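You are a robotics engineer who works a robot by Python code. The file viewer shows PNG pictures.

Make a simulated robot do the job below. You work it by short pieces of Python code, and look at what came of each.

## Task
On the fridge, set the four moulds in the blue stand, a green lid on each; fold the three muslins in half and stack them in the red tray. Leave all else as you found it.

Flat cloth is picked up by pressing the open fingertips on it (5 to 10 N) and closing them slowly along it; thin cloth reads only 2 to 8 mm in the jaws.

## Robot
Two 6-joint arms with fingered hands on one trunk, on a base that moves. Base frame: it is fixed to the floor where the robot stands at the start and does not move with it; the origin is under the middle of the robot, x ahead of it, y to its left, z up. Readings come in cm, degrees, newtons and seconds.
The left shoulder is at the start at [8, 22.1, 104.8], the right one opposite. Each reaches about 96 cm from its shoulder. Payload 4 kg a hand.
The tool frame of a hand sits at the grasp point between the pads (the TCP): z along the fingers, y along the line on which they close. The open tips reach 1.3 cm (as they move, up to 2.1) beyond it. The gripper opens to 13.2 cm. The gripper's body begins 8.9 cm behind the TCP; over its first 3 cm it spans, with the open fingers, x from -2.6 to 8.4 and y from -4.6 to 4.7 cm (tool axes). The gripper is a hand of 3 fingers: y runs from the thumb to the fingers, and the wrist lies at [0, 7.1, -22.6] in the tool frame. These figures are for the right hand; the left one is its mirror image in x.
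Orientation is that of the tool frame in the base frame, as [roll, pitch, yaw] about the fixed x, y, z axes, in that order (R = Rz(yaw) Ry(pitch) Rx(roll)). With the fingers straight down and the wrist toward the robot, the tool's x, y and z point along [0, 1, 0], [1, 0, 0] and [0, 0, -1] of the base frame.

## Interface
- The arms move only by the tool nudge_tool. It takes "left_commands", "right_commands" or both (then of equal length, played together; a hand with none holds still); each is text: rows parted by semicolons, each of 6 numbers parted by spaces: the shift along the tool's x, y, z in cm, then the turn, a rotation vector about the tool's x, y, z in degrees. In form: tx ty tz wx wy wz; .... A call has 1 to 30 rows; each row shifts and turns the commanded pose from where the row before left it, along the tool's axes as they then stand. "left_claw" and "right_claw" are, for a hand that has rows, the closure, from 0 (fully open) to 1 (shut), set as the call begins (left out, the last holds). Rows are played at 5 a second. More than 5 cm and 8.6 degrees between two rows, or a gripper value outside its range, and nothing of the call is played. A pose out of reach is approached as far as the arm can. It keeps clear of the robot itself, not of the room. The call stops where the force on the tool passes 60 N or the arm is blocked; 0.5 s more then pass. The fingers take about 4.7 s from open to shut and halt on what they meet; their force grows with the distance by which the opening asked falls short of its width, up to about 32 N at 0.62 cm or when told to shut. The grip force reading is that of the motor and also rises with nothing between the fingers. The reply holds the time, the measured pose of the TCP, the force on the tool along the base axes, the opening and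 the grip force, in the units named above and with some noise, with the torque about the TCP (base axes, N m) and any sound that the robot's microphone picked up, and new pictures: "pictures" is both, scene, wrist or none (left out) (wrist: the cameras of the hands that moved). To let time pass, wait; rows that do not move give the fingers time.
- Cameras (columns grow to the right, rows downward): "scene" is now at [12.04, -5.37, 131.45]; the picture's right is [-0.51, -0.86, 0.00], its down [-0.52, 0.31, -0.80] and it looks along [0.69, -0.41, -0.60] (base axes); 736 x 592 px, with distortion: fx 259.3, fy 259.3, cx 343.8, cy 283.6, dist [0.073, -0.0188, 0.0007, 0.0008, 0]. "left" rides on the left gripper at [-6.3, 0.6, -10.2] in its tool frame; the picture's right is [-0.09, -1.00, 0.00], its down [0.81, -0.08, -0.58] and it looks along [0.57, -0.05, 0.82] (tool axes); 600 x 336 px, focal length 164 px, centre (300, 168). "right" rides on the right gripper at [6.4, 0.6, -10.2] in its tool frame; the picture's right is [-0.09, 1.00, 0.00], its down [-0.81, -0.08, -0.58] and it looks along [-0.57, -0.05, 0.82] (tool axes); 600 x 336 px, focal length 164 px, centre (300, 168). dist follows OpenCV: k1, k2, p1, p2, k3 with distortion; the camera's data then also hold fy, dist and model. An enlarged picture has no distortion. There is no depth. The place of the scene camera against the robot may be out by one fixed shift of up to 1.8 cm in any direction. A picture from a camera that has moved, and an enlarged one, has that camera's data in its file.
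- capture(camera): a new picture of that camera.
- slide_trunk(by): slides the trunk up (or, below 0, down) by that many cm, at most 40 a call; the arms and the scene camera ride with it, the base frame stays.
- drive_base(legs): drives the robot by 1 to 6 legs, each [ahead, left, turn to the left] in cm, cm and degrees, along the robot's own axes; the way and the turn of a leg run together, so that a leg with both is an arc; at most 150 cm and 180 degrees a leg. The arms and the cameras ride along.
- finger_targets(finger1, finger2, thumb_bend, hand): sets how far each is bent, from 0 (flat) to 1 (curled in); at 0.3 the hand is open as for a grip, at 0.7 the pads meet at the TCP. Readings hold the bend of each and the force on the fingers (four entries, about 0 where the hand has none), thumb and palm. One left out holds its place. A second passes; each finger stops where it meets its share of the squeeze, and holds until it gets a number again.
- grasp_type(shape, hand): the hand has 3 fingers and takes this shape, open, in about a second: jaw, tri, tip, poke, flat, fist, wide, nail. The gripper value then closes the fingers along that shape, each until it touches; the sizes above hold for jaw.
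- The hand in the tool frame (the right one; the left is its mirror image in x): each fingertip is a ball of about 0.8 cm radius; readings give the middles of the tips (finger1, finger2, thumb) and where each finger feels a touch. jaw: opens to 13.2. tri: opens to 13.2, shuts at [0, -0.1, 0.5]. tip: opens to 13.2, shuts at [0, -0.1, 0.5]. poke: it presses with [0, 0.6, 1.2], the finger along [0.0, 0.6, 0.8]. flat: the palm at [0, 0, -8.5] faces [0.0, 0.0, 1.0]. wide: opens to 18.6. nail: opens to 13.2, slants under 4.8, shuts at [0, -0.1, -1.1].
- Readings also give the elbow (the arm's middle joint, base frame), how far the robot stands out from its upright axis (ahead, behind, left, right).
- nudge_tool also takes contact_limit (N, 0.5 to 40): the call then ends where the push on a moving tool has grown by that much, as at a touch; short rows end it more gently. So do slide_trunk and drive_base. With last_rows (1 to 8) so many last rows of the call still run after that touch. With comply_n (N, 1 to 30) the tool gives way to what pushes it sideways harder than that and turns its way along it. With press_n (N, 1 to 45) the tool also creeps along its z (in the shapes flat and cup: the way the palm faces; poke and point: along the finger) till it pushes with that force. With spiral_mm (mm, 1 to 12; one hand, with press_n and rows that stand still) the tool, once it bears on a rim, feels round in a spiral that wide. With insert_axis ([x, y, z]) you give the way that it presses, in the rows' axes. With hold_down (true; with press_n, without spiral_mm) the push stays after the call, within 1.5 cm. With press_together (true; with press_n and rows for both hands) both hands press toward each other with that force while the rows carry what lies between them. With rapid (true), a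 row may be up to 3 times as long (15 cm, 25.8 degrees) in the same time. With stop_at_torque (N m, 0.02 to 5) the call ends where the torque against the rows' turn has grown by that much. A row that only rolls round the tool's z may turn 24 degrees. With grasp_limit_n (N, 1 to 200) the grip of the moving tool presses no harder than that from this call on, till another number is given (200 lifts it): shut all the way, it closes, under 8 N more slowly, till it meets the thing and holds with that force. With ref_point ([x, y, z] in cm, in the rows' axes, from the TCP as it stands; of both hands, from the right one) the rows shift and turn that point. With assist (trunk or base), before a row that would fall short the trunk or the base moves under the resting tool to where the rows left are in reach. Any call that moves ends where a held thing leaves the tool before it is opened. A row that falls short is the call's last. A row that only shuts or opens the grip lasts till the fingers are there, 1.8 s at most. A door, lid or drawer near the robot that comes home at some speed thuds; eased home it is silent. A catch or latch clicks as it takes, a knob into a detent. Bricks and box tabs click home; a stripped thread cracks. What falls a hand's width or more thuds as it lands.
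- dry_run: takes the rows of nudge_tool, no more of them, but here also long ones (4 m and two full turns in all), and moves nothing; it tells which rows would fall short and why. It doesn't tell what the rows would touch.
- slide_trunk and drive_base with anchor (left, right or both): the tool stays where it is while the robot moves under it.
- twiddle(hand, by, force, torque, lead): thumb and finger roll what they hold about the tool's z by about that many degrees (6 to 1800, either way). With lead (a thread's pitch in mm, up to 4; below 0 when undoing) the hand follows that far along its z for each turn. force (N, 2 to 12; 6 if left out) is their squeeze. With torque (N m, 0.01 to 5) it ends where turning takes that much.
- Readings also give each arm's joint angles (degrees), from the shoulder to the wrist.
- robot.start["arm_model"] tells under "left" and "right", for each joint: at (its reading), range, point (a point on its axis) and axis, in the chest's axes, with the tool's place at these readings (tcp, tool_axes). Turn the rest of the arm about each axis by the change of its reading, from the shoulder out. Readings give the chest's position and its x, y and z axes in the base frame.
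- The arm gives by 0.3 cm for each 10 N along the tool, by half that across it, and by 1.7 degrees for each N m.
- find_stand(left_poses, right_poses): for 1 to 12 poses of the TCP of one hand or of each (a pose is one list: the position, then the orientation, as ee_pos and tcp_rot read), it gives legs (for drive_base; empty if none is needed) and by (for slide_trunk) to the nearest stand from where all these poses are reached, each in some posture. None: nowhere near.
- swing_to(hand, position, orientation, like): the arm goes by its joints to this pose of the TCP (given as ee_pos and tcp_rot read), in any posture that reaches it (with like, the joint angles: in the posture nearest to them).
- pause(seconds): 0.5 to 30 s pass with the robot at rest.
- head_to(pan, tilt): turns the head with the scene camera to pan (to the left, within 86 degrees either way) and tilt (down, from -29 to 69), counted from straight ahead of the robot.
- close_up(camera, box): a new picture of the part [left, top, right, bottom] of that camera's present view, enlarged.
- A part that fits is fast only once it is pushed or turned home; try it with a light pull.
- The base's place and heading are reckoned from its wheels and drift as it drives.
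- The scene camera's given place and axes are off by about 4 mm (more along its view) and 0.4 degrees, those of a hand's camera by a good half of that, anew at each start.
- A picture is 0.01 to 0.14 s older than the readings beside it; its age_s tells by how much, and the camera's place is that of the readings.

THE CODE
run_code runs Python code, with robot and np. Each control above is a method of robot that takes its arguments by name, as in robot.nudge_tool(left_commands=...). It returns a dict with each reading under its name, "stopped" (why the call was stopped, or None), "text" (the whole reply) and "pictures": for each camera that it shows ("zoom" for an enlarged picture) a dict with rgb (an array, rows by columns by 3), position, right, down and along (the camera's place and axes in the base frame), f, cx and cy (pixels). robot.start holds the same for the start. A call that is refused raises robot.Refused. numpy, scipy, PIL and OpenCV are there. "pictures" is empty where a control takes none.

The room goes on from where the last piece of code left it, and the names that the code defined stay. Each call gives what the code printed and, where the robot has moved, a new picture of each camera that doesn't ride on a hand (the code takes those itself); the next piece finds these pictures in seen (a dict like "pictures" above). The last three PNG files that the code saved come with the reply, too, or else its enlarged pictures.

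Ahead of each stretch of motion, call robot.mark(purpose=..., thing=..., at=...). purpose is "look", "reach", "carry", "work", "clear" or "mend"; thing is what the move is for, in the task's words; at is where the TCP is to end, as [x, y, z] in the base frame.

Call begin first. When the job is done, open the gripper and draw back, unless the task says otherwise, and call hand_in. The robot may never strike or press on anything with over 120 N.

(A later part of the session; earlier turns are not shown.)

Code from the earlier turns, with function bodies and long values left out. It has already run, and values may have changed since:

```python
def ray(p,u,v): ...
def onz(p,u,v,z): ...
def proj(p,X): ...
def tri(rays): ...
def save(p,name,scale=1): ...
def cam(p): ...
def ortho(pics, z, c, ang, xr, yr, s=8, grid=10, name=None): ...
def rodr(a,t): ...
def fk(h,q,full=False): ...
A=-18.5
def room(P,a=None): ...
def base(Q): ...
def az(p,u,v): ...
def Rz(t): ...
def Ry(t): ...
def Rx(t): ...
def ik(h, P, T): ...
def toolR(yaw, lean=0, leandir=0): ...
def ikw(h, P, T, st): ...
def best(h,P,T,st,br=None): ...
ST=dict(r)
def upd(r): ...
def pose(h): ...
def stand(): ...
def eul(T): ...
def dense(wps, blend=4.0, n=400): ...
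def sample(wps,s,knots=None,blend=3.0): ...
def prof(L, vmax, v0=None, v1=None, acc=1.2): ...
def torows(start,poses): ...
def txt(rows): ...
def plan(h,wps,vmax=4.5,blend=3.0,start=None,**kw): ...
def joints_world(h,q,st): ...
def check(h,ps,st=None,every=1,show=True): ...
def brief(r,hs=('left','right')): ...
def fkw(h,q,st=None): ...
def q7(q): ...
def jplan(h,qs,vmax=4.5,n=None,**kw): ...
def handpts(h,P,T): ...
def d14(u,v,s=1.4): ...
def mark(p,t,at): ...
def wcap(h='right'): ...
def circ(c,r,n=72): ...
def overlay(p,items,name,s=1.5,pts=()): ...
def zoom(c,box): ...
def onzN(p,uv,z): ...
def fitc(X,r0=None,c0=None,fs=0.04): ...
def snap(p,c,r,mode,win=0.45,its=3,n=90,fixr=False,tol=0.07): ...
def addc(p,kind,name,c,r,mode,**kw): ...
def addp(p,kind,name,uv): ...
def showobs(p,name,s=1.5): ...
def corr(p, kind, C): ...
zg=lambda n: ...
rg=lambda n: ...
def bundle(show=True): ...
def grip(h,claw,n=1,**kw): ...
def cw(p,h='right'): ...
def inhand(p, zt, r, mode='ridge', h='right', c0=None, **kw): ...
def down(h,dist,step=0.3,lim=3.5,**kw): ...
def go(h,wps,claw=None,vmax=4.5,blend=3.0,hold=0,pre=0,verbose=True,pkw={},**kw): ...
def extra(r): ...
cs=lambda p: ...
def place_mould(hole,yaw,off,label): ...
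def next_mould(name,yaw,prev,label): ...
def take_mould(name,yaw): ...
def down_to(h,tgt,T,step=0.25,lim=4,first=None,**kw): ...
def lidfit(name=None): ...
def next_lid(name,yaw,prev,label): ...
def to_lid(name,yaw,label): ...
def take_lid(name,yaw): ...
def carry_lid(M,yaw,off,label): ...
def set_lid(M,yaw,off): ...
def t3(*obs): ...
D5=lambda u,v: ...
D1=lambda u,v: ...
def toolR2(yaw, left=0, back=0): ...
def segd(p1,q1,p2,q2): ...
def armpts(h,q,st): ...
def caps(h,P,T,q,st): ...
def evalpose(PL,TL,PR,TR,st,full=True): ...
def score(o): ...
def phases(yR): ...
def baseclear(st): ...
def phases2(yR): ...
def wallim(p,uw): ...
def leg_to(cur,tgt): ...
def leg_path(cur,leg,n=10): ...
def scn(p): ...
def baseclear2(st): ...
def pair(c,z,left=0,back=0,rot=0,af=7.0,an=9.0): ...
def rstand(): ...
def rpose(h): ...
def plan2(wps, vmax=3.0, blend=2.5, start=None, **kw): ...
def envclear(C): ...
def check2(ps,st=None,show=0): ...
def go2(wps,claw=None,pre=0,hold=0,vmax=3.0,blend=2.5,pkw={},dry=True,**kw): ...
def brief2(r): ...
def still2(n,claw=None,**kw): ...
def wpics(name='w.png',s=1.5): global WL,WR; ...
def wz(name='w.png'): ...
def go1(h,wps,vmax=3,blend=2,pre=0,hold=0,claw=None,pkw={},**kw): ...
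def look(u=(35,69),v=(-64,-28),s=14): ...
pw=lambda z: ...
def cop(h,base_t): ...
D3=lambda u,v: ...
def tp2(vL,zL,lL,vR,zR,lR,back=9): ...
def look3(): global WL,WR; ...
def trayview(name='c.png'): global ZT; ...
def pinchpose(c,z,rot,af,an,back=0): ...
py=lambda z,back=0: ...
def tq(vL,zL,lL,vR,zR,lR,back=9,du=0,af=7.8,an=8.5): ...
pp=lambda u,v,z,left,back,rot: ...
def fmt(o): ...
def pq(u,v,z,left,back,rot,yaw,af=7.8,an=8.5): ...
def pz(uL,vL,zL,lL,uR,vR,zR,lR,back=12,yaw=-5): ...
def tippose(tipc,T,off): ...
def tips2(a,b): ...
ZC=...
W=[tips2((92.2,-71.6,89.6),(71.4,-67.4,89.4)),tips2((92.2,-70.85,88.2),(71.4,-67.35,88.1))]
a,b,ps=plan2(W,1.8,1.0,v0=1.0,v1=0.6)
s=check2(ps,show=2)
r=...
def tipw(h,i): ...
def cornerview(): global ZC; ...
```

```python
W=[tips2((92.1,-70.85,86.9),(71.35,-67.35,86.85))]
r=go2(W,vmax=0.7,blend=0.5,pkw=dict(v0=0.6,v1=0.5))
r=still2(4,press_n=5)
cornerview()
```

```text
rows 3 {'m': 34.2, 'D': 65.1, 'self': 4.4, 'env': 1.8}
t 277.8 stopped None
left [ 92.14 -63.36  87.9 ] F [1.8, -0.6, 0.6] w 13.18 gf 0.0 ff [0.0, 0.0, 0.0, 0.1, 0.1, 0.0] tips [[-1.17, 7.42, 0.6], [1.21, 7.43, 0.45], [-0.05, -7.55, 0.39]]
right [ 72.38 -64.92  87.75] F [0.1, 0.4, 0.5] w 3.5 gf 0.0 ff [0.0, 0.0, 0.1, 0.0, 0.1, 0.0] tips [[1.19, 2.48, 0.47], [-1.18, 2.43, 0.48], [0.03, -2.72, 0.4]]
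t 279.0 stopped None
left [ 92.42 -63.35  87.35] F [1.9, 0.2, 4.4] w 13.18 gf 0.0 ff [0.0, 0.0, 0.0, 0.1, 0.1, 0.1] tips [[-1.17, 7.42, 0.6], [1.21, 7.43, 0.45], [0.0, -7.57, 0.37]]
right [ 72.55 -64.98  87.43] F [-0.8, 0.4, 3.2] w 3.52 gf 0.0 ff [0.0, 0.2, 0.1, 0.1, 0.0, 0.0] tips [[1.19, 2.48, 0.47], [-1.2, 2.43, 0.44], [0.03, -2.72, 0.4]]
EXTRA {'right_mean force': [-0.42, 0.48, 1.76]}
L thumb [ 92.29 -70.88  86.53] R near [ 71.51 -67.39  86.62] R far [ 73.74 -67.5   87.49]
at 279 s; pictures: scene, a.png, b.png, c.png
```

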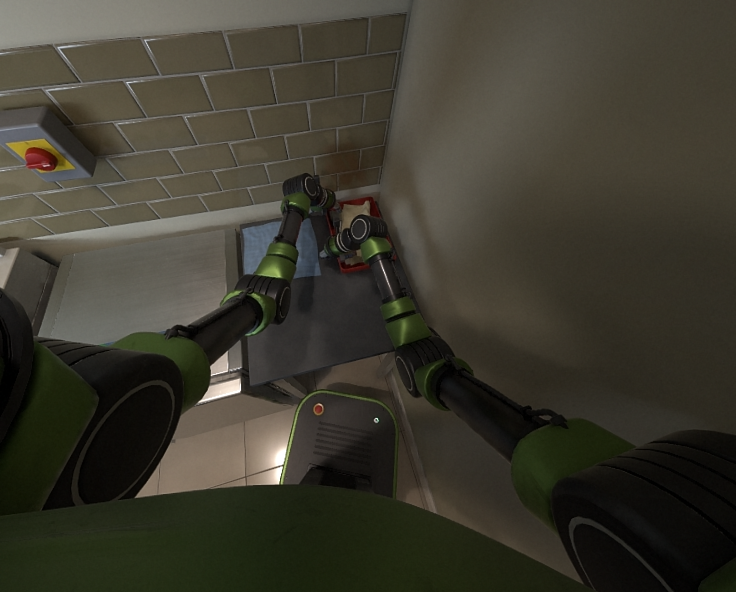

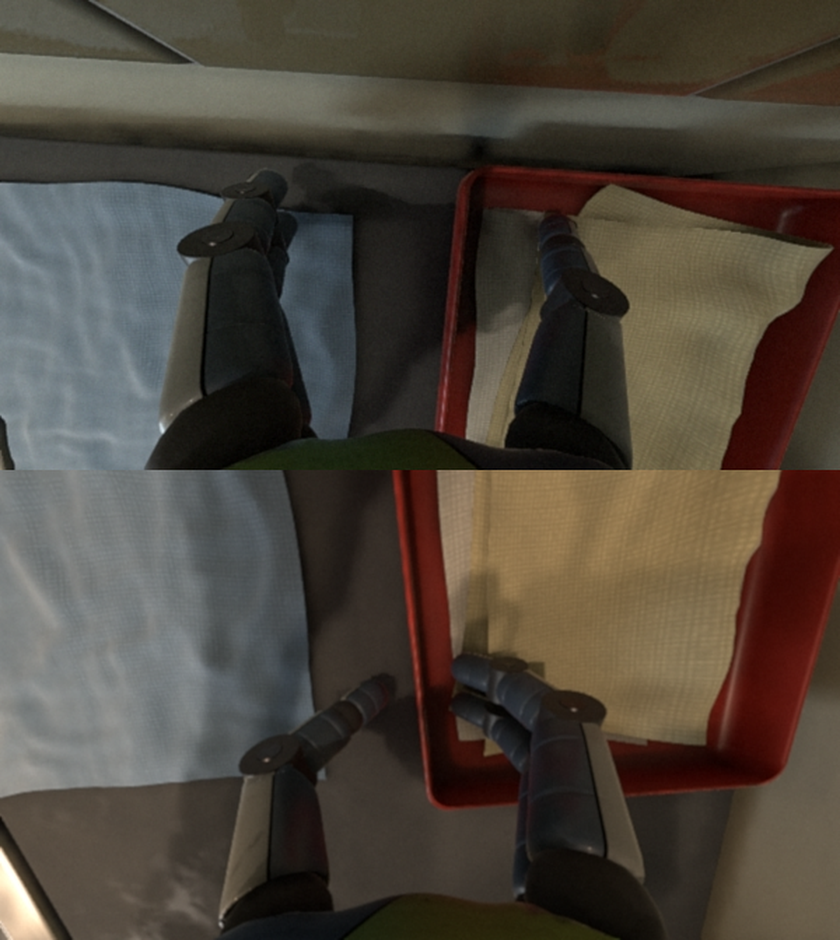

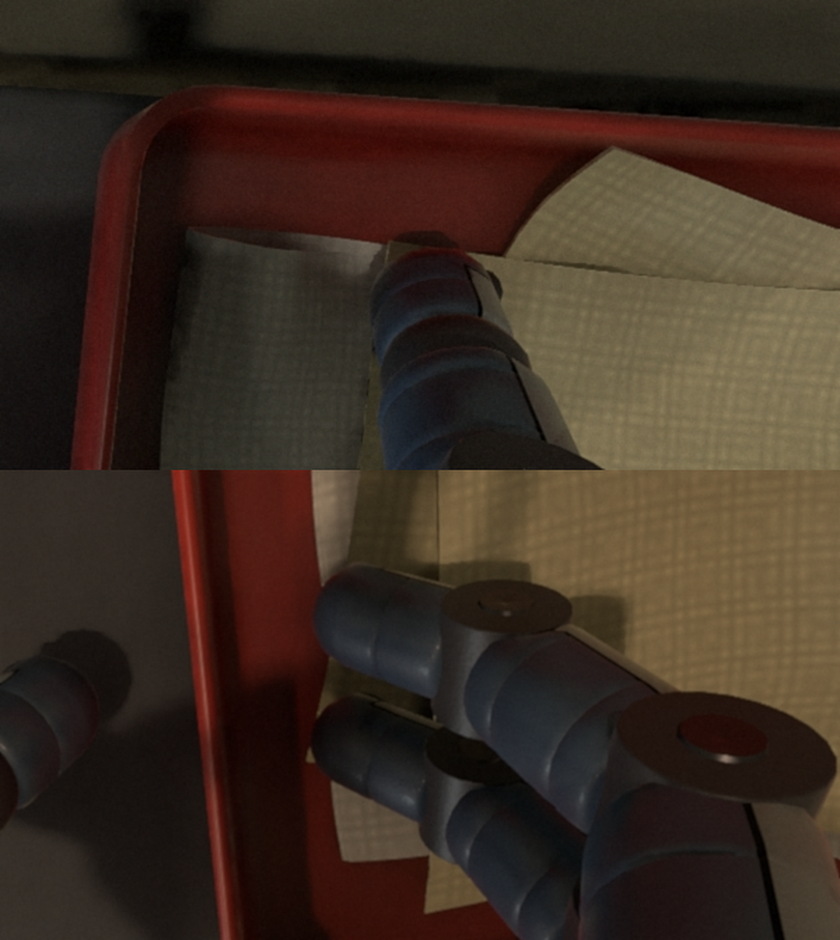

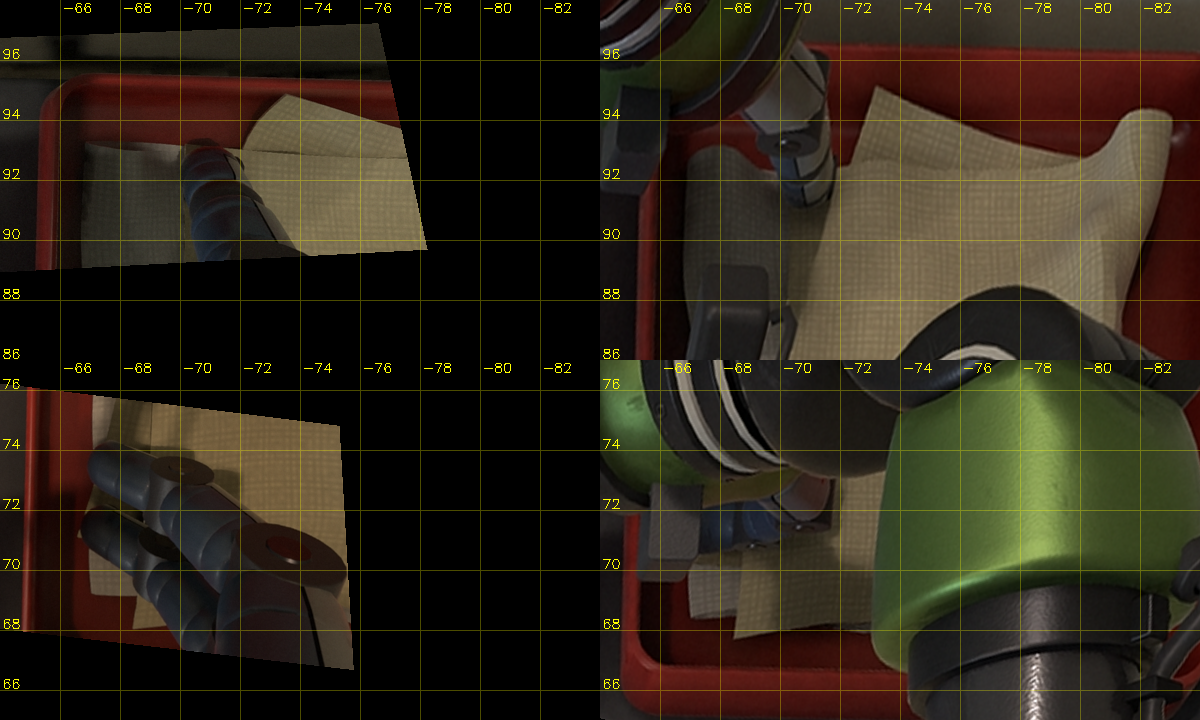

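```python
P,T=rpose('right');d=T.T@np.array([-0.5,0.03,-0.01])
rows=np.array([np.r_[d,0,0,0]]*4)
r=upd(robot.nudge_tool(right_commands=txt(rows)));brief2(r)
cornerview()
```

```text
t 280.4 stopped None
left [ 92.48 -63.37  87.29] F [1.2, 0.0, 3.9] w 13.06 gf 0.0 ff [0.0, 0.1, 0.0, 0.1, 0.0, 0.1] tips [[-1.17, 7.42, 0.6], [1.21, 7.43, 0.45], [0.02, -7.52, 0.3]]
right [ 70.67 -64.8   87.47] F [1.9, -0.8, 3.7] w 3.52 gf 0.1 ff [0.0, 0.7, 0.1, 0.0, 0.0, 0.0] tips [[1.19, 2.48, 0.47], [-1.24, 2.52, 0.51], [0.03, -2.72, 0.4]]
EXTRA {'right_touch': [None, [-1.59, 2.55, 1.46], None]}
L thumb [ 92.3  -70.86  86.54] R near [ 69.64 -67.3   86.56] R far [ 71.87 -67.33  87.53]
at 280 s; pictures: scene, a.png, b.png, c.png
```

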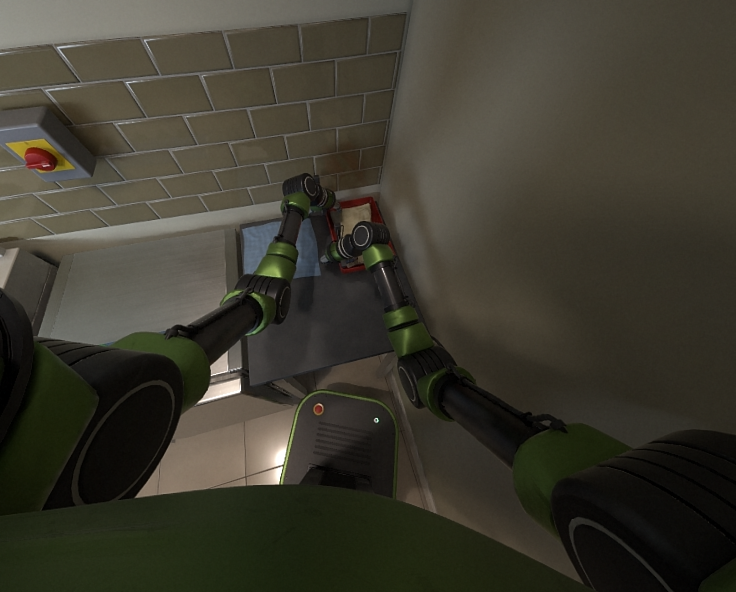

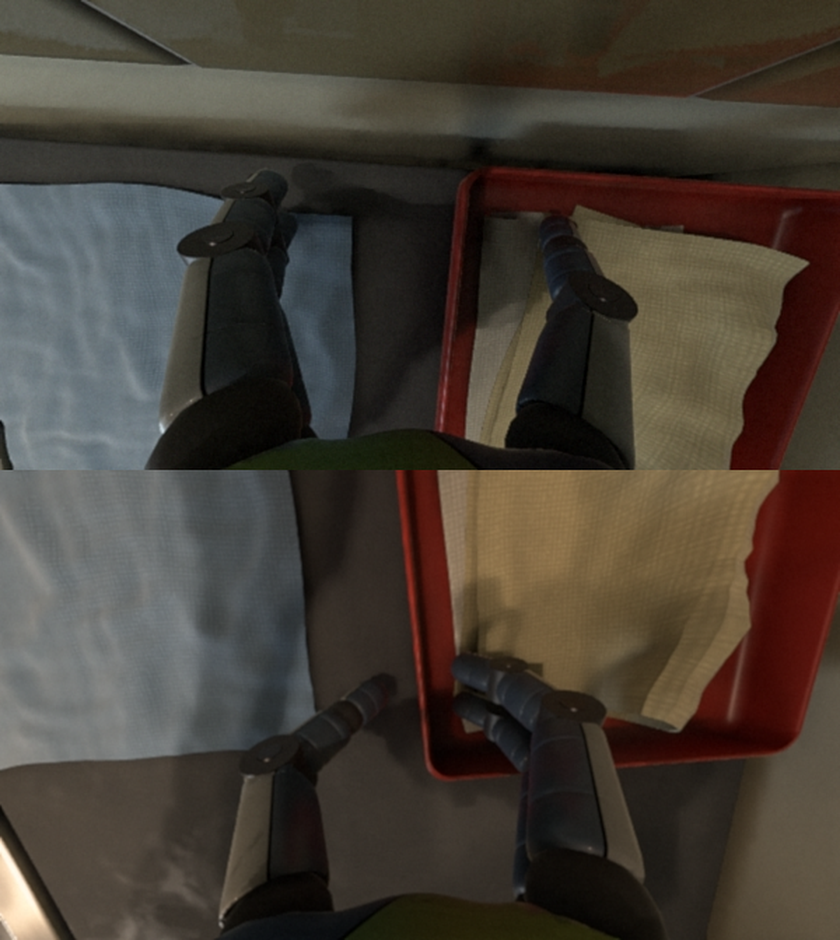

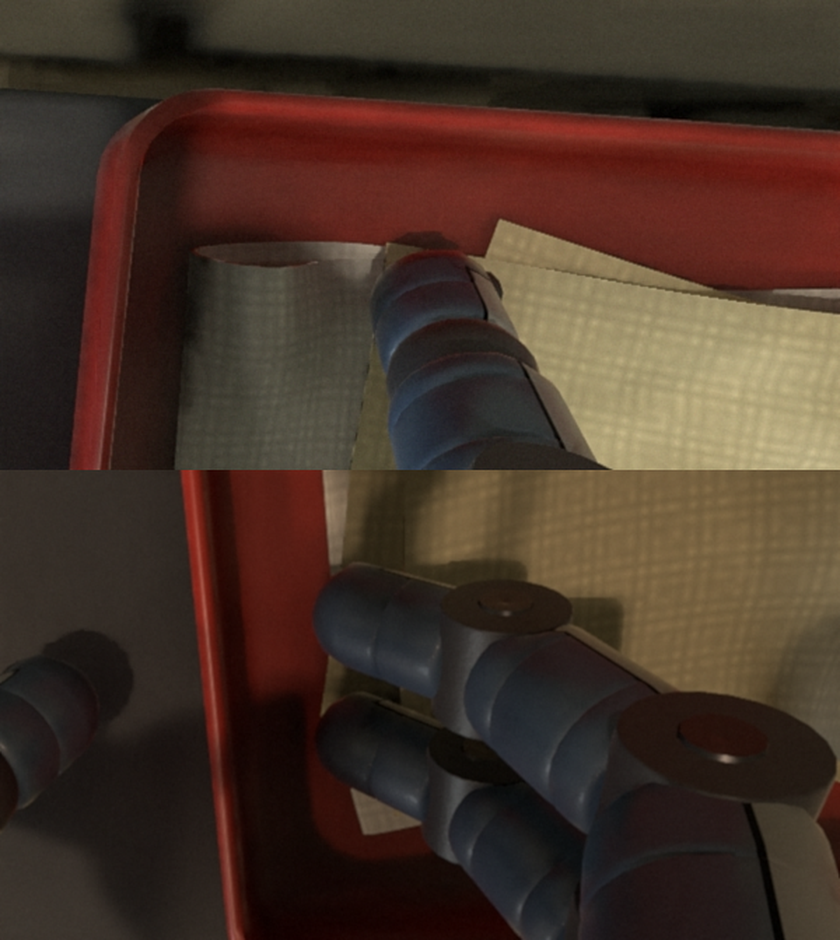

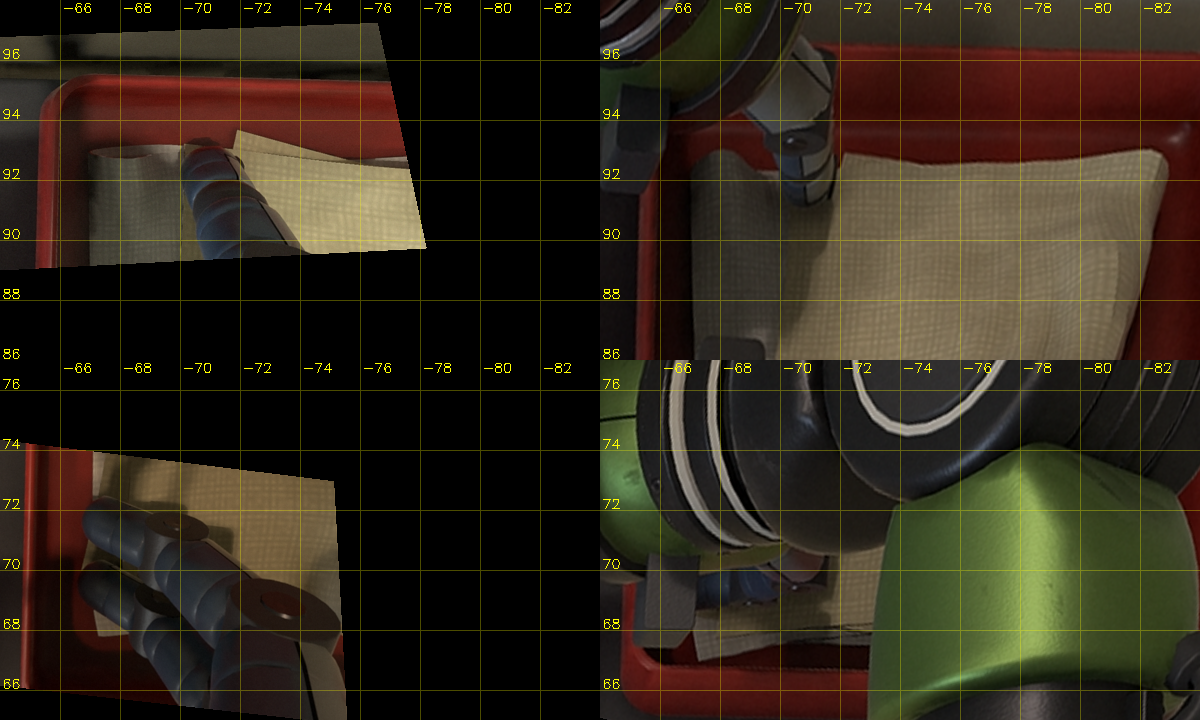

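```python
PL,TL=rpose('left');PR,TR=rpose('right');up=np.array([0,0,1.])
W=[(PL+up*3,TL,PR+up*3,TR),pair((80.8,-58.5),94.5,0,18,-2,8.6,9.6)]
mark('clear','yellow muslin',base(W[-1][2]))
a,b,ps=plan2(W,1.8,1.5,v0=0.8,v1=1.0);s=check2(ps,show=2)
if s['env']>0.8 and s['self']>1 and s['D']<71.4:
    r=go2(W,claw=0.47,vmax=1.8,blend=1.5,pkw=dict(v0=0.8,v1=1.0))
    wpics('a.png',1.4);ZC=scn(zoom('scene',[315,190,405,280]));save(ZC['rgb'],'b.png',1.5)
    ims=[ortho([p],86.0,(0,0),A,(62,98),(-88,-60),s=14,grid=5) for p in (WL,cw(WR),ZC)];save(np.hstack(ims),'c.png')
```

```text
0 [ 92.5 -63.4  88.1] [ 70.7 -64.8  88.3] m 34 D 65.2 self 6.3 env 1.5
2 [ 91.9 -62.5  91. ] [ 70.8 -63.6  91.2] m 31 D 63.5 self 5.6 env 1.8
4 [ 90.5 -60.4  93. ] [ 71.  -60.5  93.1] m 29 D 61.6 self 4.1 env 2.4
6 [ 89.4 -58.8  94.5] [ 71.2 -58.2  94.5] m 28 D 60.3 self 3.0 env 3.0
rows 7 {'m': 28.4, 'D': 65.2, 'self': 3.0, 'env': 1.5}
rows 7 {'m': 28.4, 'D': 65.2, 'self': 3.0, 'env': 1.5}
t 283.1 stopped None
left [ 89.4  -58.79  94.38] F [1.6, -1.0, 0.5] w 6.91 gf 0.1 ff [0.0, 0.1, 0.0, 0.0, 0.1, 0.0] tips [[-1.22, 4.32, 0.47], [1.23, 4.27, 0.48], [0.01, -4.42, 0.44]]
right [ 71.12 -58.2   94.26] F [-0.8, -0.1, 0.1] w 6.93 gf 0.1 ff [0.0, 0.0, 0.1, 0.1, 0.0, 0.0] tips [[1.21, 4.13, 0.49], [-1.18, 4.23, 0.49], [0.0, -4.42, 0.41]]
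at 283 s; pictures: scene, a.png, b.png, c.png
```

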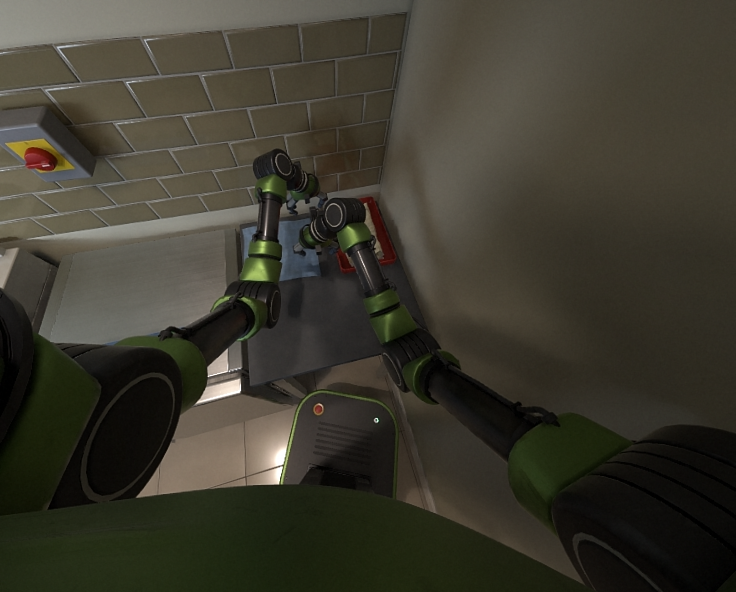

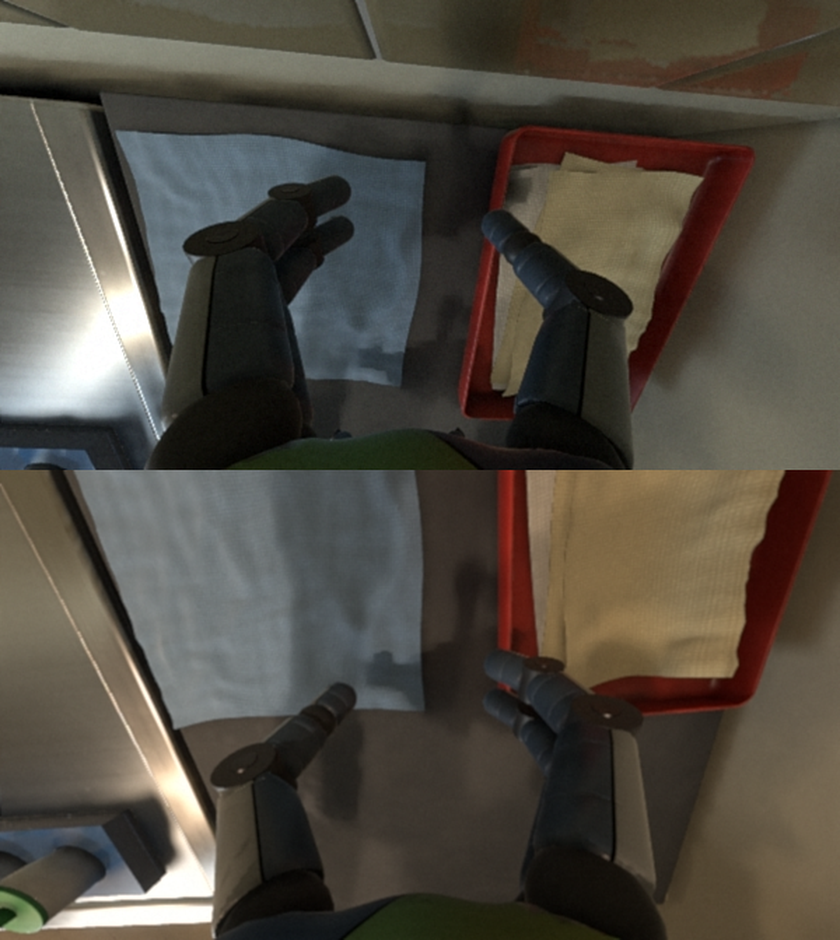

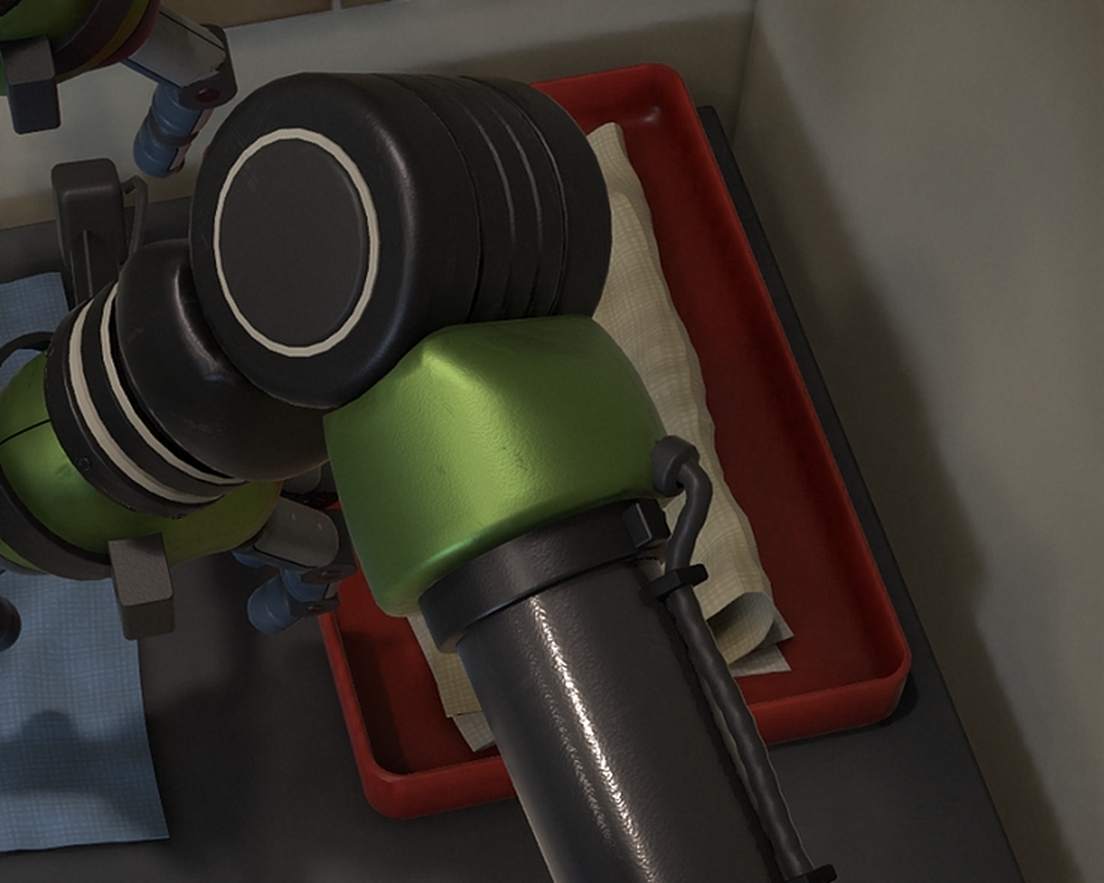

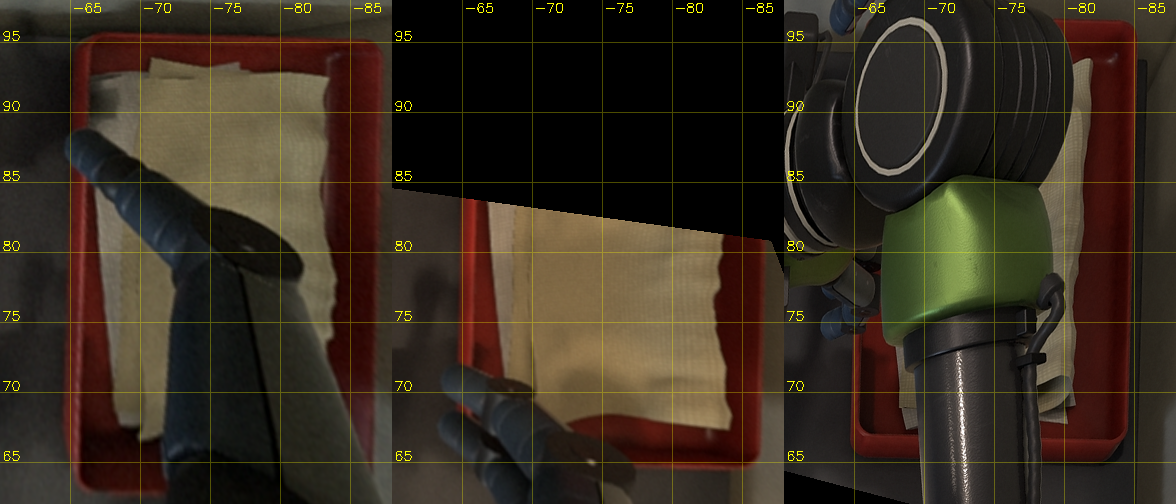

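```python
za=zoom('left',[340,80,560,200]);zb=cw(zoom('right',[350,60,600,200]));zc=zoom('left',[320,220,420,310])
save(np.vstack([za['rgb'],zb['rgb'],zc['rgb']]),'a.png',1.4)
ZS=scn(zoom('scene',[230,200,340,300]))
ims=[ortho([p],85.15,(0,0),A,(63,98),(-63,-29),s=16,grid=5) for p in (WL,cw(WR),ZS)];save(np.hstack(ims),'b.png')
```

```text
at 283 s; pictures: a.png, b.png
```

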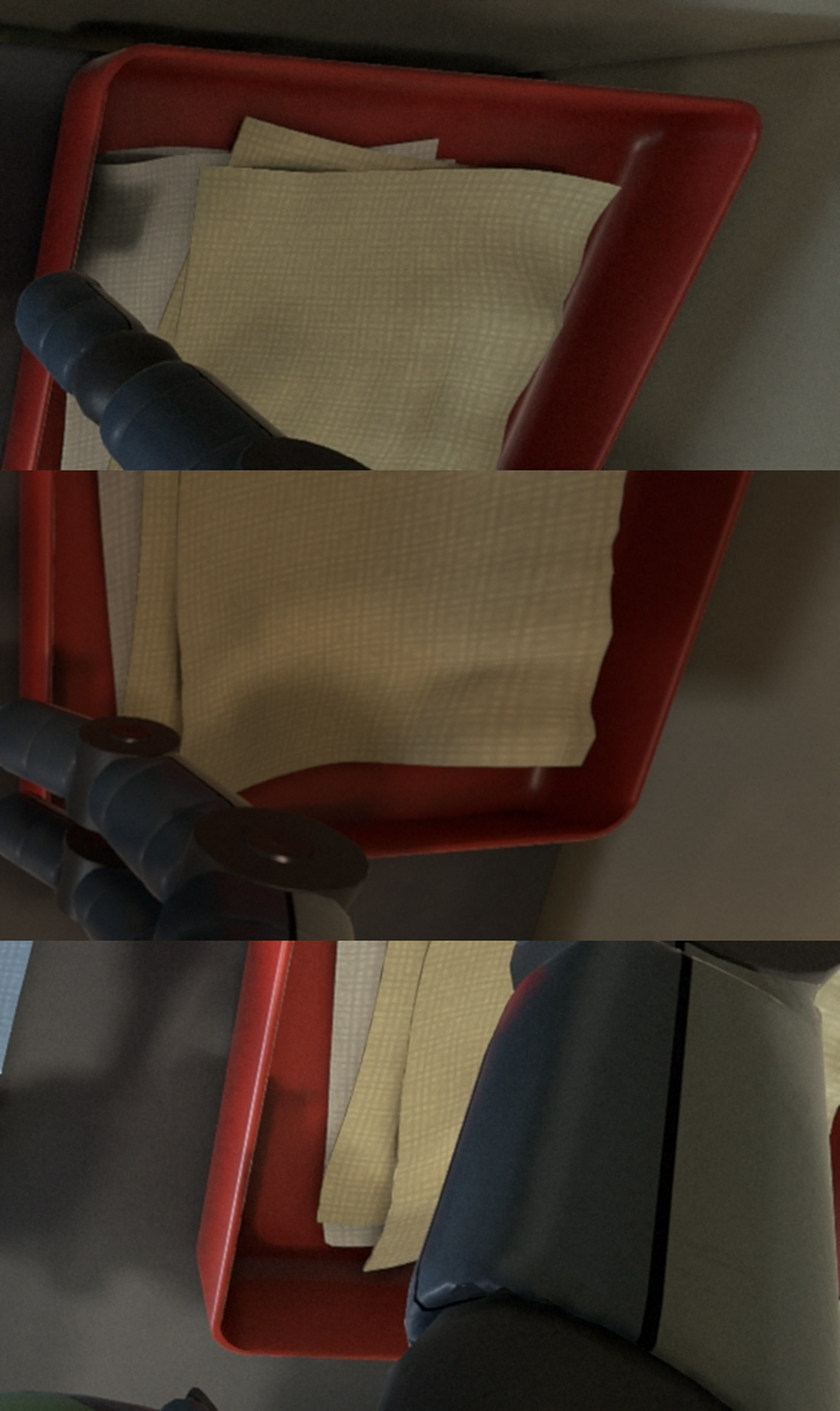

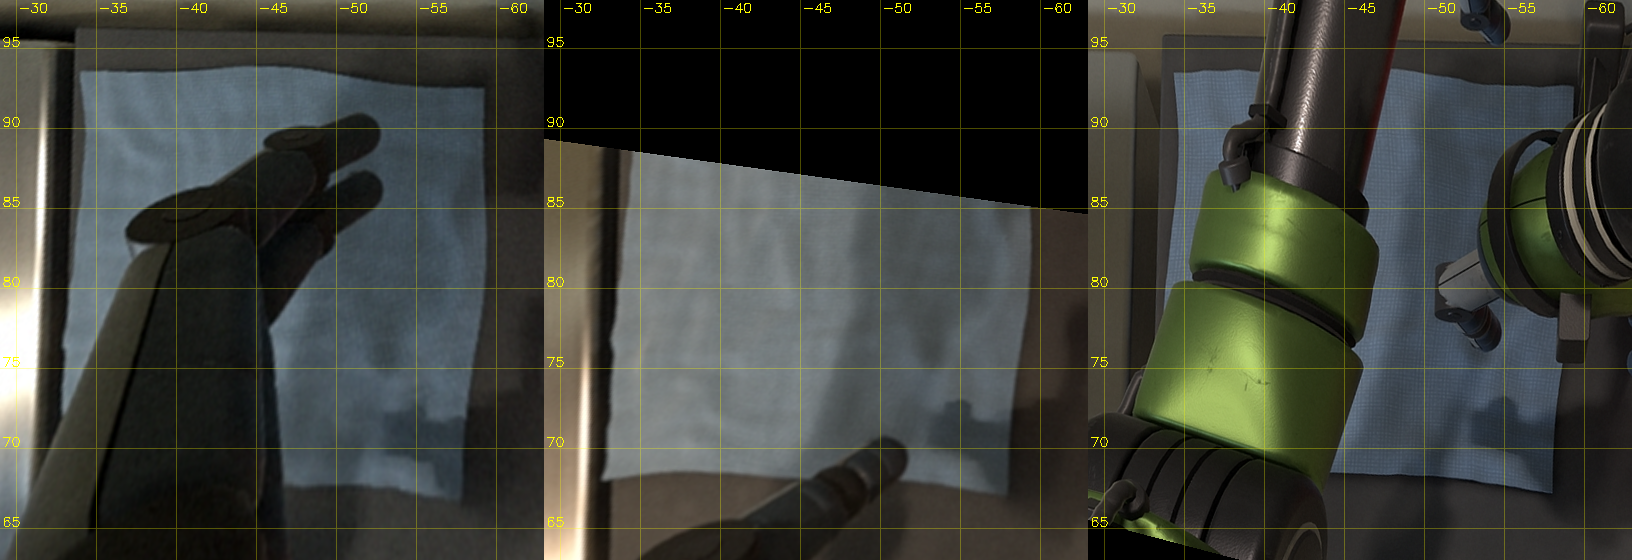

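```python
CB=(80.5,-46.2);RBL=-3.8;AFB,ANB=7.5,8.8
print(fmt(evalpose(*pinchpose(CB,86.4,RBL,AFB,ANB),rstand())))
W=[pinchpose(CB,89.5,RBL,AFB,ANB)]
W=[pinchpose((80.5,-48.5),92.5,RBL,AFB,ANB,back=4)]+W
mark('reach','blue muslin',base(pinchpose(CB,86.4,RBL,AFB,ANB)[2]))
a,b,ps=plan2(W,2.2,2.0,v0=1.0,v1=0.7);s=check2(ps,show=2)
if s['env']>0.8 and s['self']>1 and s['D']<71.4:
    r=go2(W,vmax=2.2,blend=2.0,pkw=dict(v0=1.0,v1=0.7))
    wpics('a.png',1.4);ZS=scn(zoom('scene',[230,200,340,300]))
    ims=[ortho([p],85.15,(0,0),A,(63,98),(-63,-29),s=16,grid=5) for p in (WL,cw(WR),ZS)];save(np.hstack(ims),'b.png')
    ZC=scn(zoom('scene',[315,190,405,280]));save(ZC['rgb'],'c.png',1.5)
```

```text
m 22.4 D 70.0 self 2.1 env 0.9
0 [ 89.3 -57.9  94.2] [ 71.2 -57.2  94.1] m 28 D 60.4 self 2.9 env 2.8
2 [ 88.7 -53.9  93.4] [ 71.4 -53.   93.4] m 25 D 61.6 self 2.0 env 2.2
4 [ 88.1 -49.9  92.5] [ 71.7 -48.9  92.5] m 20 D 64.9 self 1.0 env 1.7
6 [ 88.  -47.1  90. ] [ 71.7 -46.   90. ] m 18 D 68.2 self 1.2 env 1.0
7 [ 88.  -46.7  89.5] [ 71.7 -45.6  89.5] m 18 D 68.8 self 1.3 env 0.9
rows 8 {'m': 18.4, 'D': 68.8, 'self': 1.0, 'env': 0.9}
at 283 s; pictures: none, as the robot has not moved
```

```python
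W=[pinchpose((80.5,-48.5),92.0,RBL,8.0,9.5,back=4),pinchpose(CB,89.5,RBL,AFB,ANB)]
a,b,ps=plan2(W,2.2,2.0,v0=1.0,v1=0.7);s=check2(ps,show=2)
if s['env']>0.8 and s['self']>1 and s['D']<71.4:
    r=go2(W,vmax=2.2,blend=2.0,pkw=dict(v0=1.0,v1=0.7))
    wpics('a.png',1.4);ZS=scn(zoom('scene',[230,200,340,300]))
    ims=[ortho([p],85.15,(0,0),A,(63,98),(-63,-29),s=16,grid=5) for p in (WL,cw(WR),ZS)];save(np.hstack(ims),'b.png')
    ZC=scn(zoom('scene',[315,190,405,280]));save(ZC['rgb'],'c.png',1.5)
```

```text
0 [ 89.3 -57.9  94.2] [ 71.1 -57.3  94.1] m 28 D 60.5 self 2.9 env 2.7
2 [ 89.  -54.   93.2] [ 71.1 -53.1  93.2] m 26 D 61.3 self 2.1 env 2.0
4 [ 88.6 -50.1  92.2] [ 71.1 -49.   92.2] m 21 D 64.4 self 1.2 env 1.3
6 [ 88.1 -47.2  90. ] [ 71.6 -46.1  90. ] m 19 D 68.1 self 1.2 env 0.9
7 [ 88.  -46.7  89.5] [ 71.7 -45.6  89.5] m 18 D 68.8 self 1.3 env 0.9
rows 8 {'m': 18.5, 'D': 68.8, 'self': 1.1, 'env': 0.9}
rows 8 {'m': 18.5, 'D': 68.8, 'self': 1.1, 'env': 0.9}
t 285.2 stopped None
left [ 87.93 -46.69  89.58] F [0.9, -0.3, 0.0] w 6.93 gf 0.0 ff [0.0, 0.0, 0.1, 0.0, 0.1, 0.0] tips [[-1.22, 4.32, 0.47], [1.23, 4.27, 0.48], [0.01, -4.42, 0.44]]
right [ 71.76 -45.7   89.56] F [0.3, 0.4, 0.4] w 6.94 gf 0.0 ff [0.0, 0.0, 0.1, 0.0, 0.1, 0.0] tips [[1.21, 4.13, 0.49], [-1.18, 4.23, 0.49], [0.0, -4.42, 0.41]]
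at 285 s; pictures: scene, a.png, b.png, c.png
```

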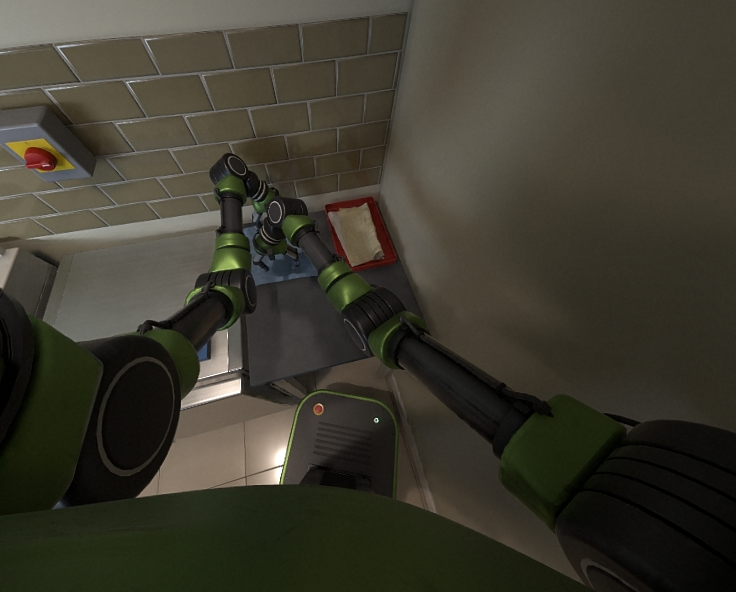

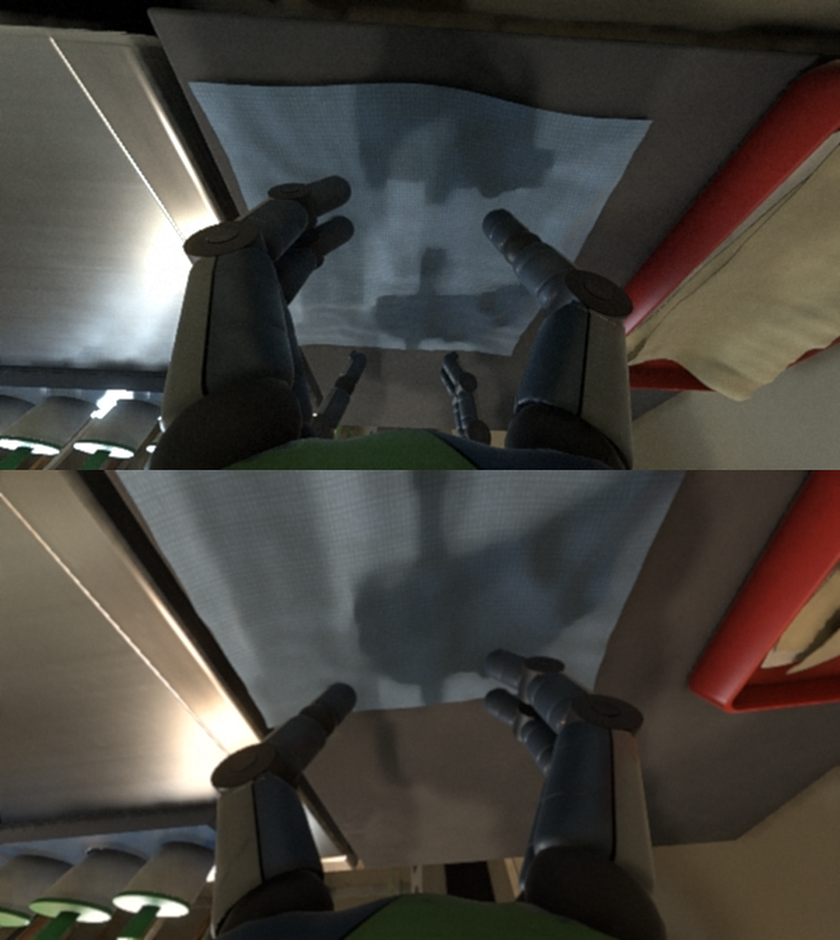

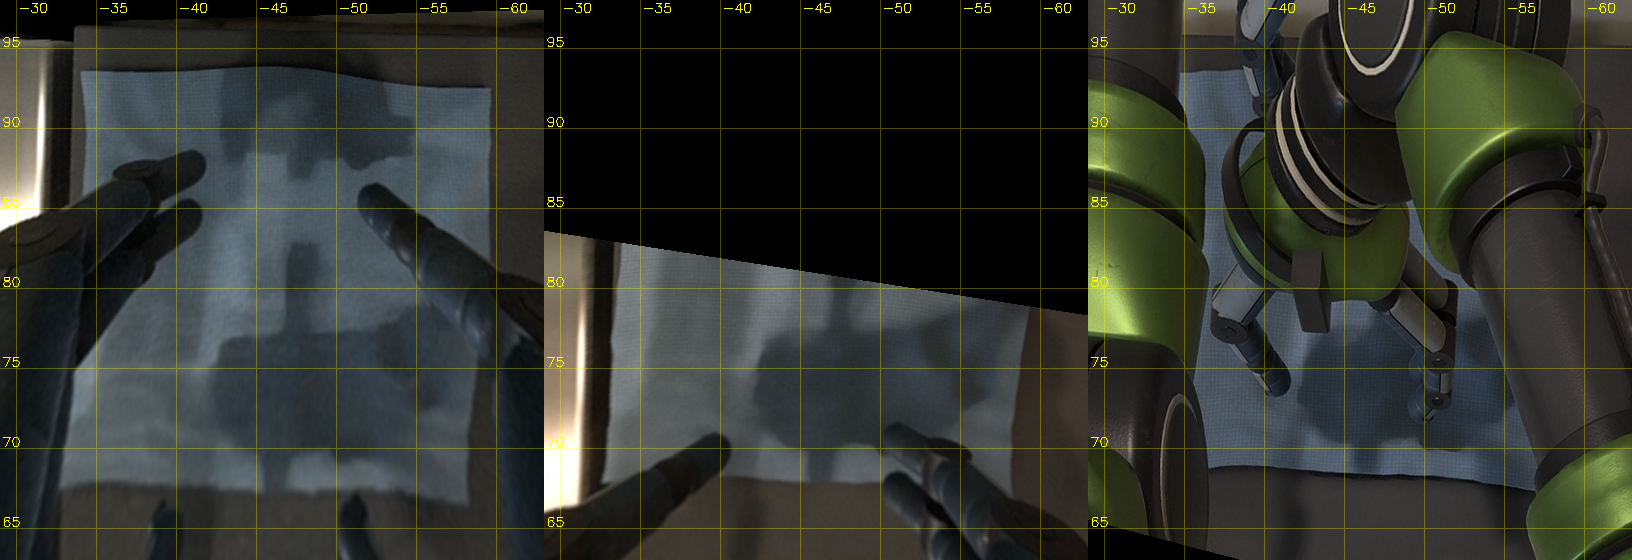

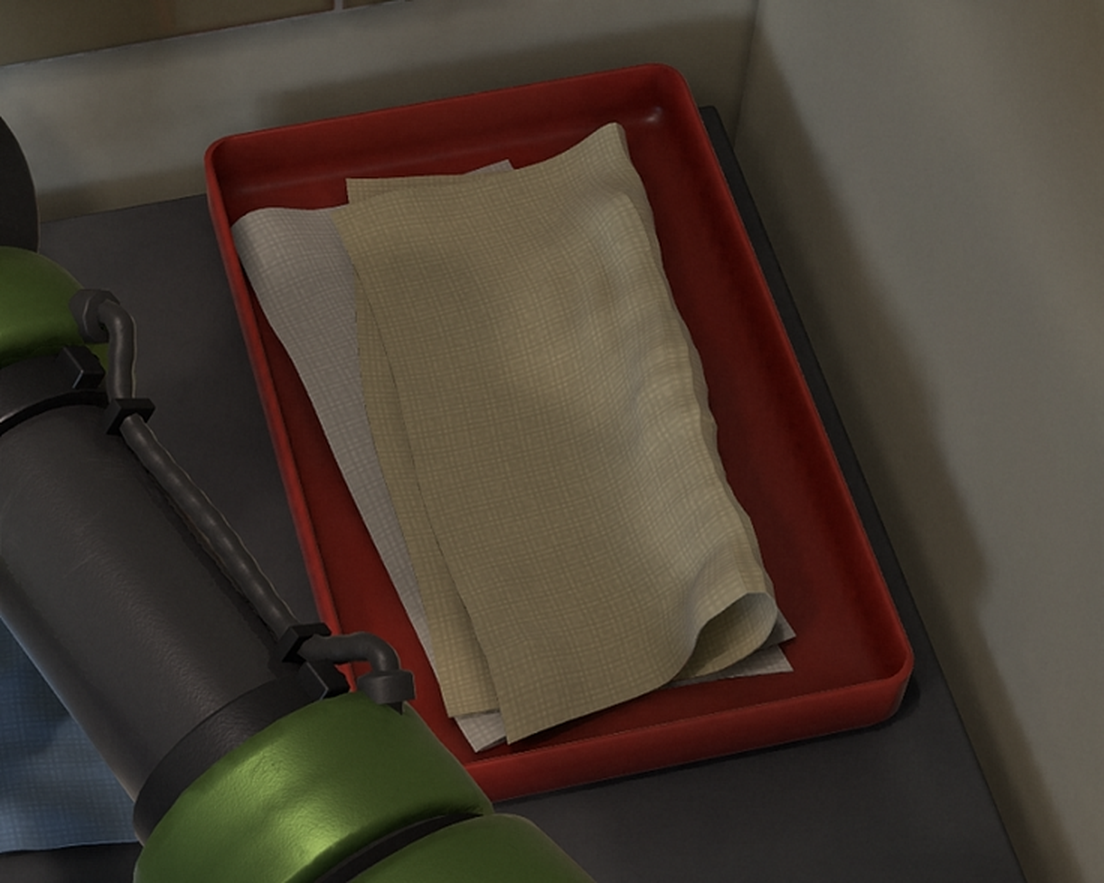

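```python
CB=(80.5,-46.35);RBL=-3.6
r=go2([pinchpose(CB,86.8,RBL,AFB,ANB)],vmax=1.2,blend=1.0,pkw=dict(v0=0.8,v1=0.5))
r=still2(5,press_n=9)
print(r['left_wrist_torque'],r['right_wrist_torque'])
```

```text
rows 4 {'m': 19.2, 'D': 69.7, 'self': 1.4, 'env': 0.9}
t 286.9 stopped None
left [ 88.03 -46.85  86.72] F [1.3, -0.7, 0.1] w 6.93 gf 0.2 ff [0.0, 0.0, 0.0, 0.0, 0.0, 0.1] tips [[-1.22, 4.32, 0.47], [1.23, 4.27, 0.48], [0.01, -4.42, 0.44]]
right [ 71.73 -45.79  86.72] F [0.0, 0.2, 0.3] w 6.94 gf 0.0 ff [0.0, 0.0, 0.0, 0.0, 0.1, 0.0] tips [[1.21, 4.13, 0.49], [-1.18, 4.23, 0.49], [0.0, -4.42, 0.41]]
t 288.3 stopped None
left [ 87.99 -46.83  86.41] F [-0.6, 0.6, 8.2] w 6.88 gf 0.2 ff [0.1, 0.0, 0.0, 0.0, 1.4, 0.0] tips [[-1.22, 4.32, 0.47], [1.23, 4.27, 0.48], [0.01, -4.42, 0.44]]
right [ 71.67 -45.72  86.51] F [-3.4, -0.4, 10.5] w 6.94 gf 0.0 ff [0.0, 0.1, 0.1, 0.1, 0.0, 0.0] tips [[1.21, 4.29, 0.52], [-1.2, 4.4, 0.51], [-0.01, -4.32, 0.39]]
EXTRA {'left_touch': [None, None, [0.28, -4.81, 1.43]], 'right_mean force': [-0.7, -0.34, 6.51]}
[0.08, 0.16, 0.03] [0.21, -0.09, 0.05]
at 288 s; pictures: scene
```

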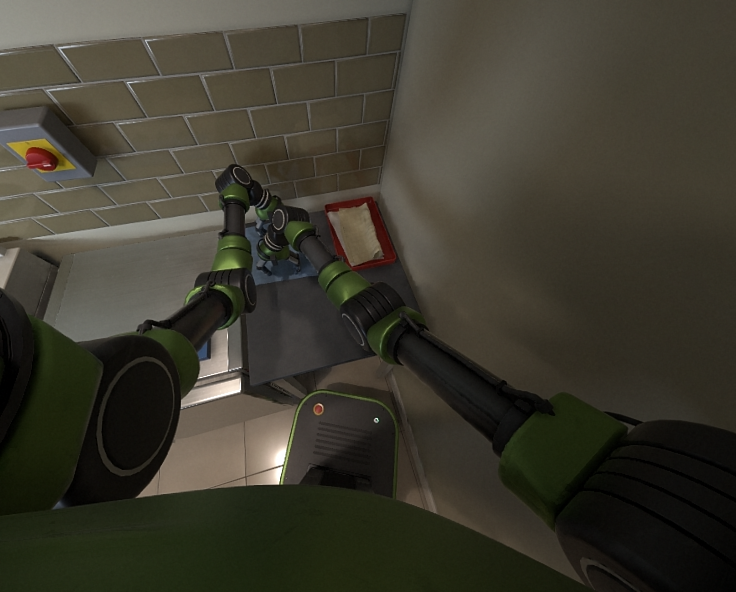

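```python
rowsR=np.array([[0,0,0,0.8,0,0],[0]*6,[0]*6]);rowsL=np.zeros((3,6))
r=upd(robot.nudge_tool(left_commands=txt(rowsL),right_commands=txt(rowsR),press_n=9));brief2(r)
print(room(np.array(r['left_wrist_torque'])).round(3),room(np.array(r['right_wrist_torque'])).round(3))
```

```text
t 289.6 stopped None
left [ 87.98 -46.89  86.47] F [-0.9, 1.1, 10.2] w 7.01 gf 0.1 ff [0.0, 0.1, 0.0, 0.1, 0.6, 0.1] tips [[-1.18, 4.33, 0.52], [1.18, 4.34, 0.62], [0.01, -4.28, 0.53]]
right [ 71.66 -45.72  86.51] F [0.4, -0.7, 6.7] w 7.14 gf 0.2 ff [0.1, 0.0, 0.0, 0.1, 0.0, 0.1] tips [[1.21, 4.29, 0.52], [-1.2, 4.4, 0.51], [0.01, -4.56, 0.36]]
EXTRA {'left_touch': [None, None, [0.08, -4.8, 1.37]], 'right_mean force': [-0.31, -1.17, 8.2]}
[0.07 0.31 0.03] [-0.34  0.09  0.05]
at 290 s; pictures: scene
```

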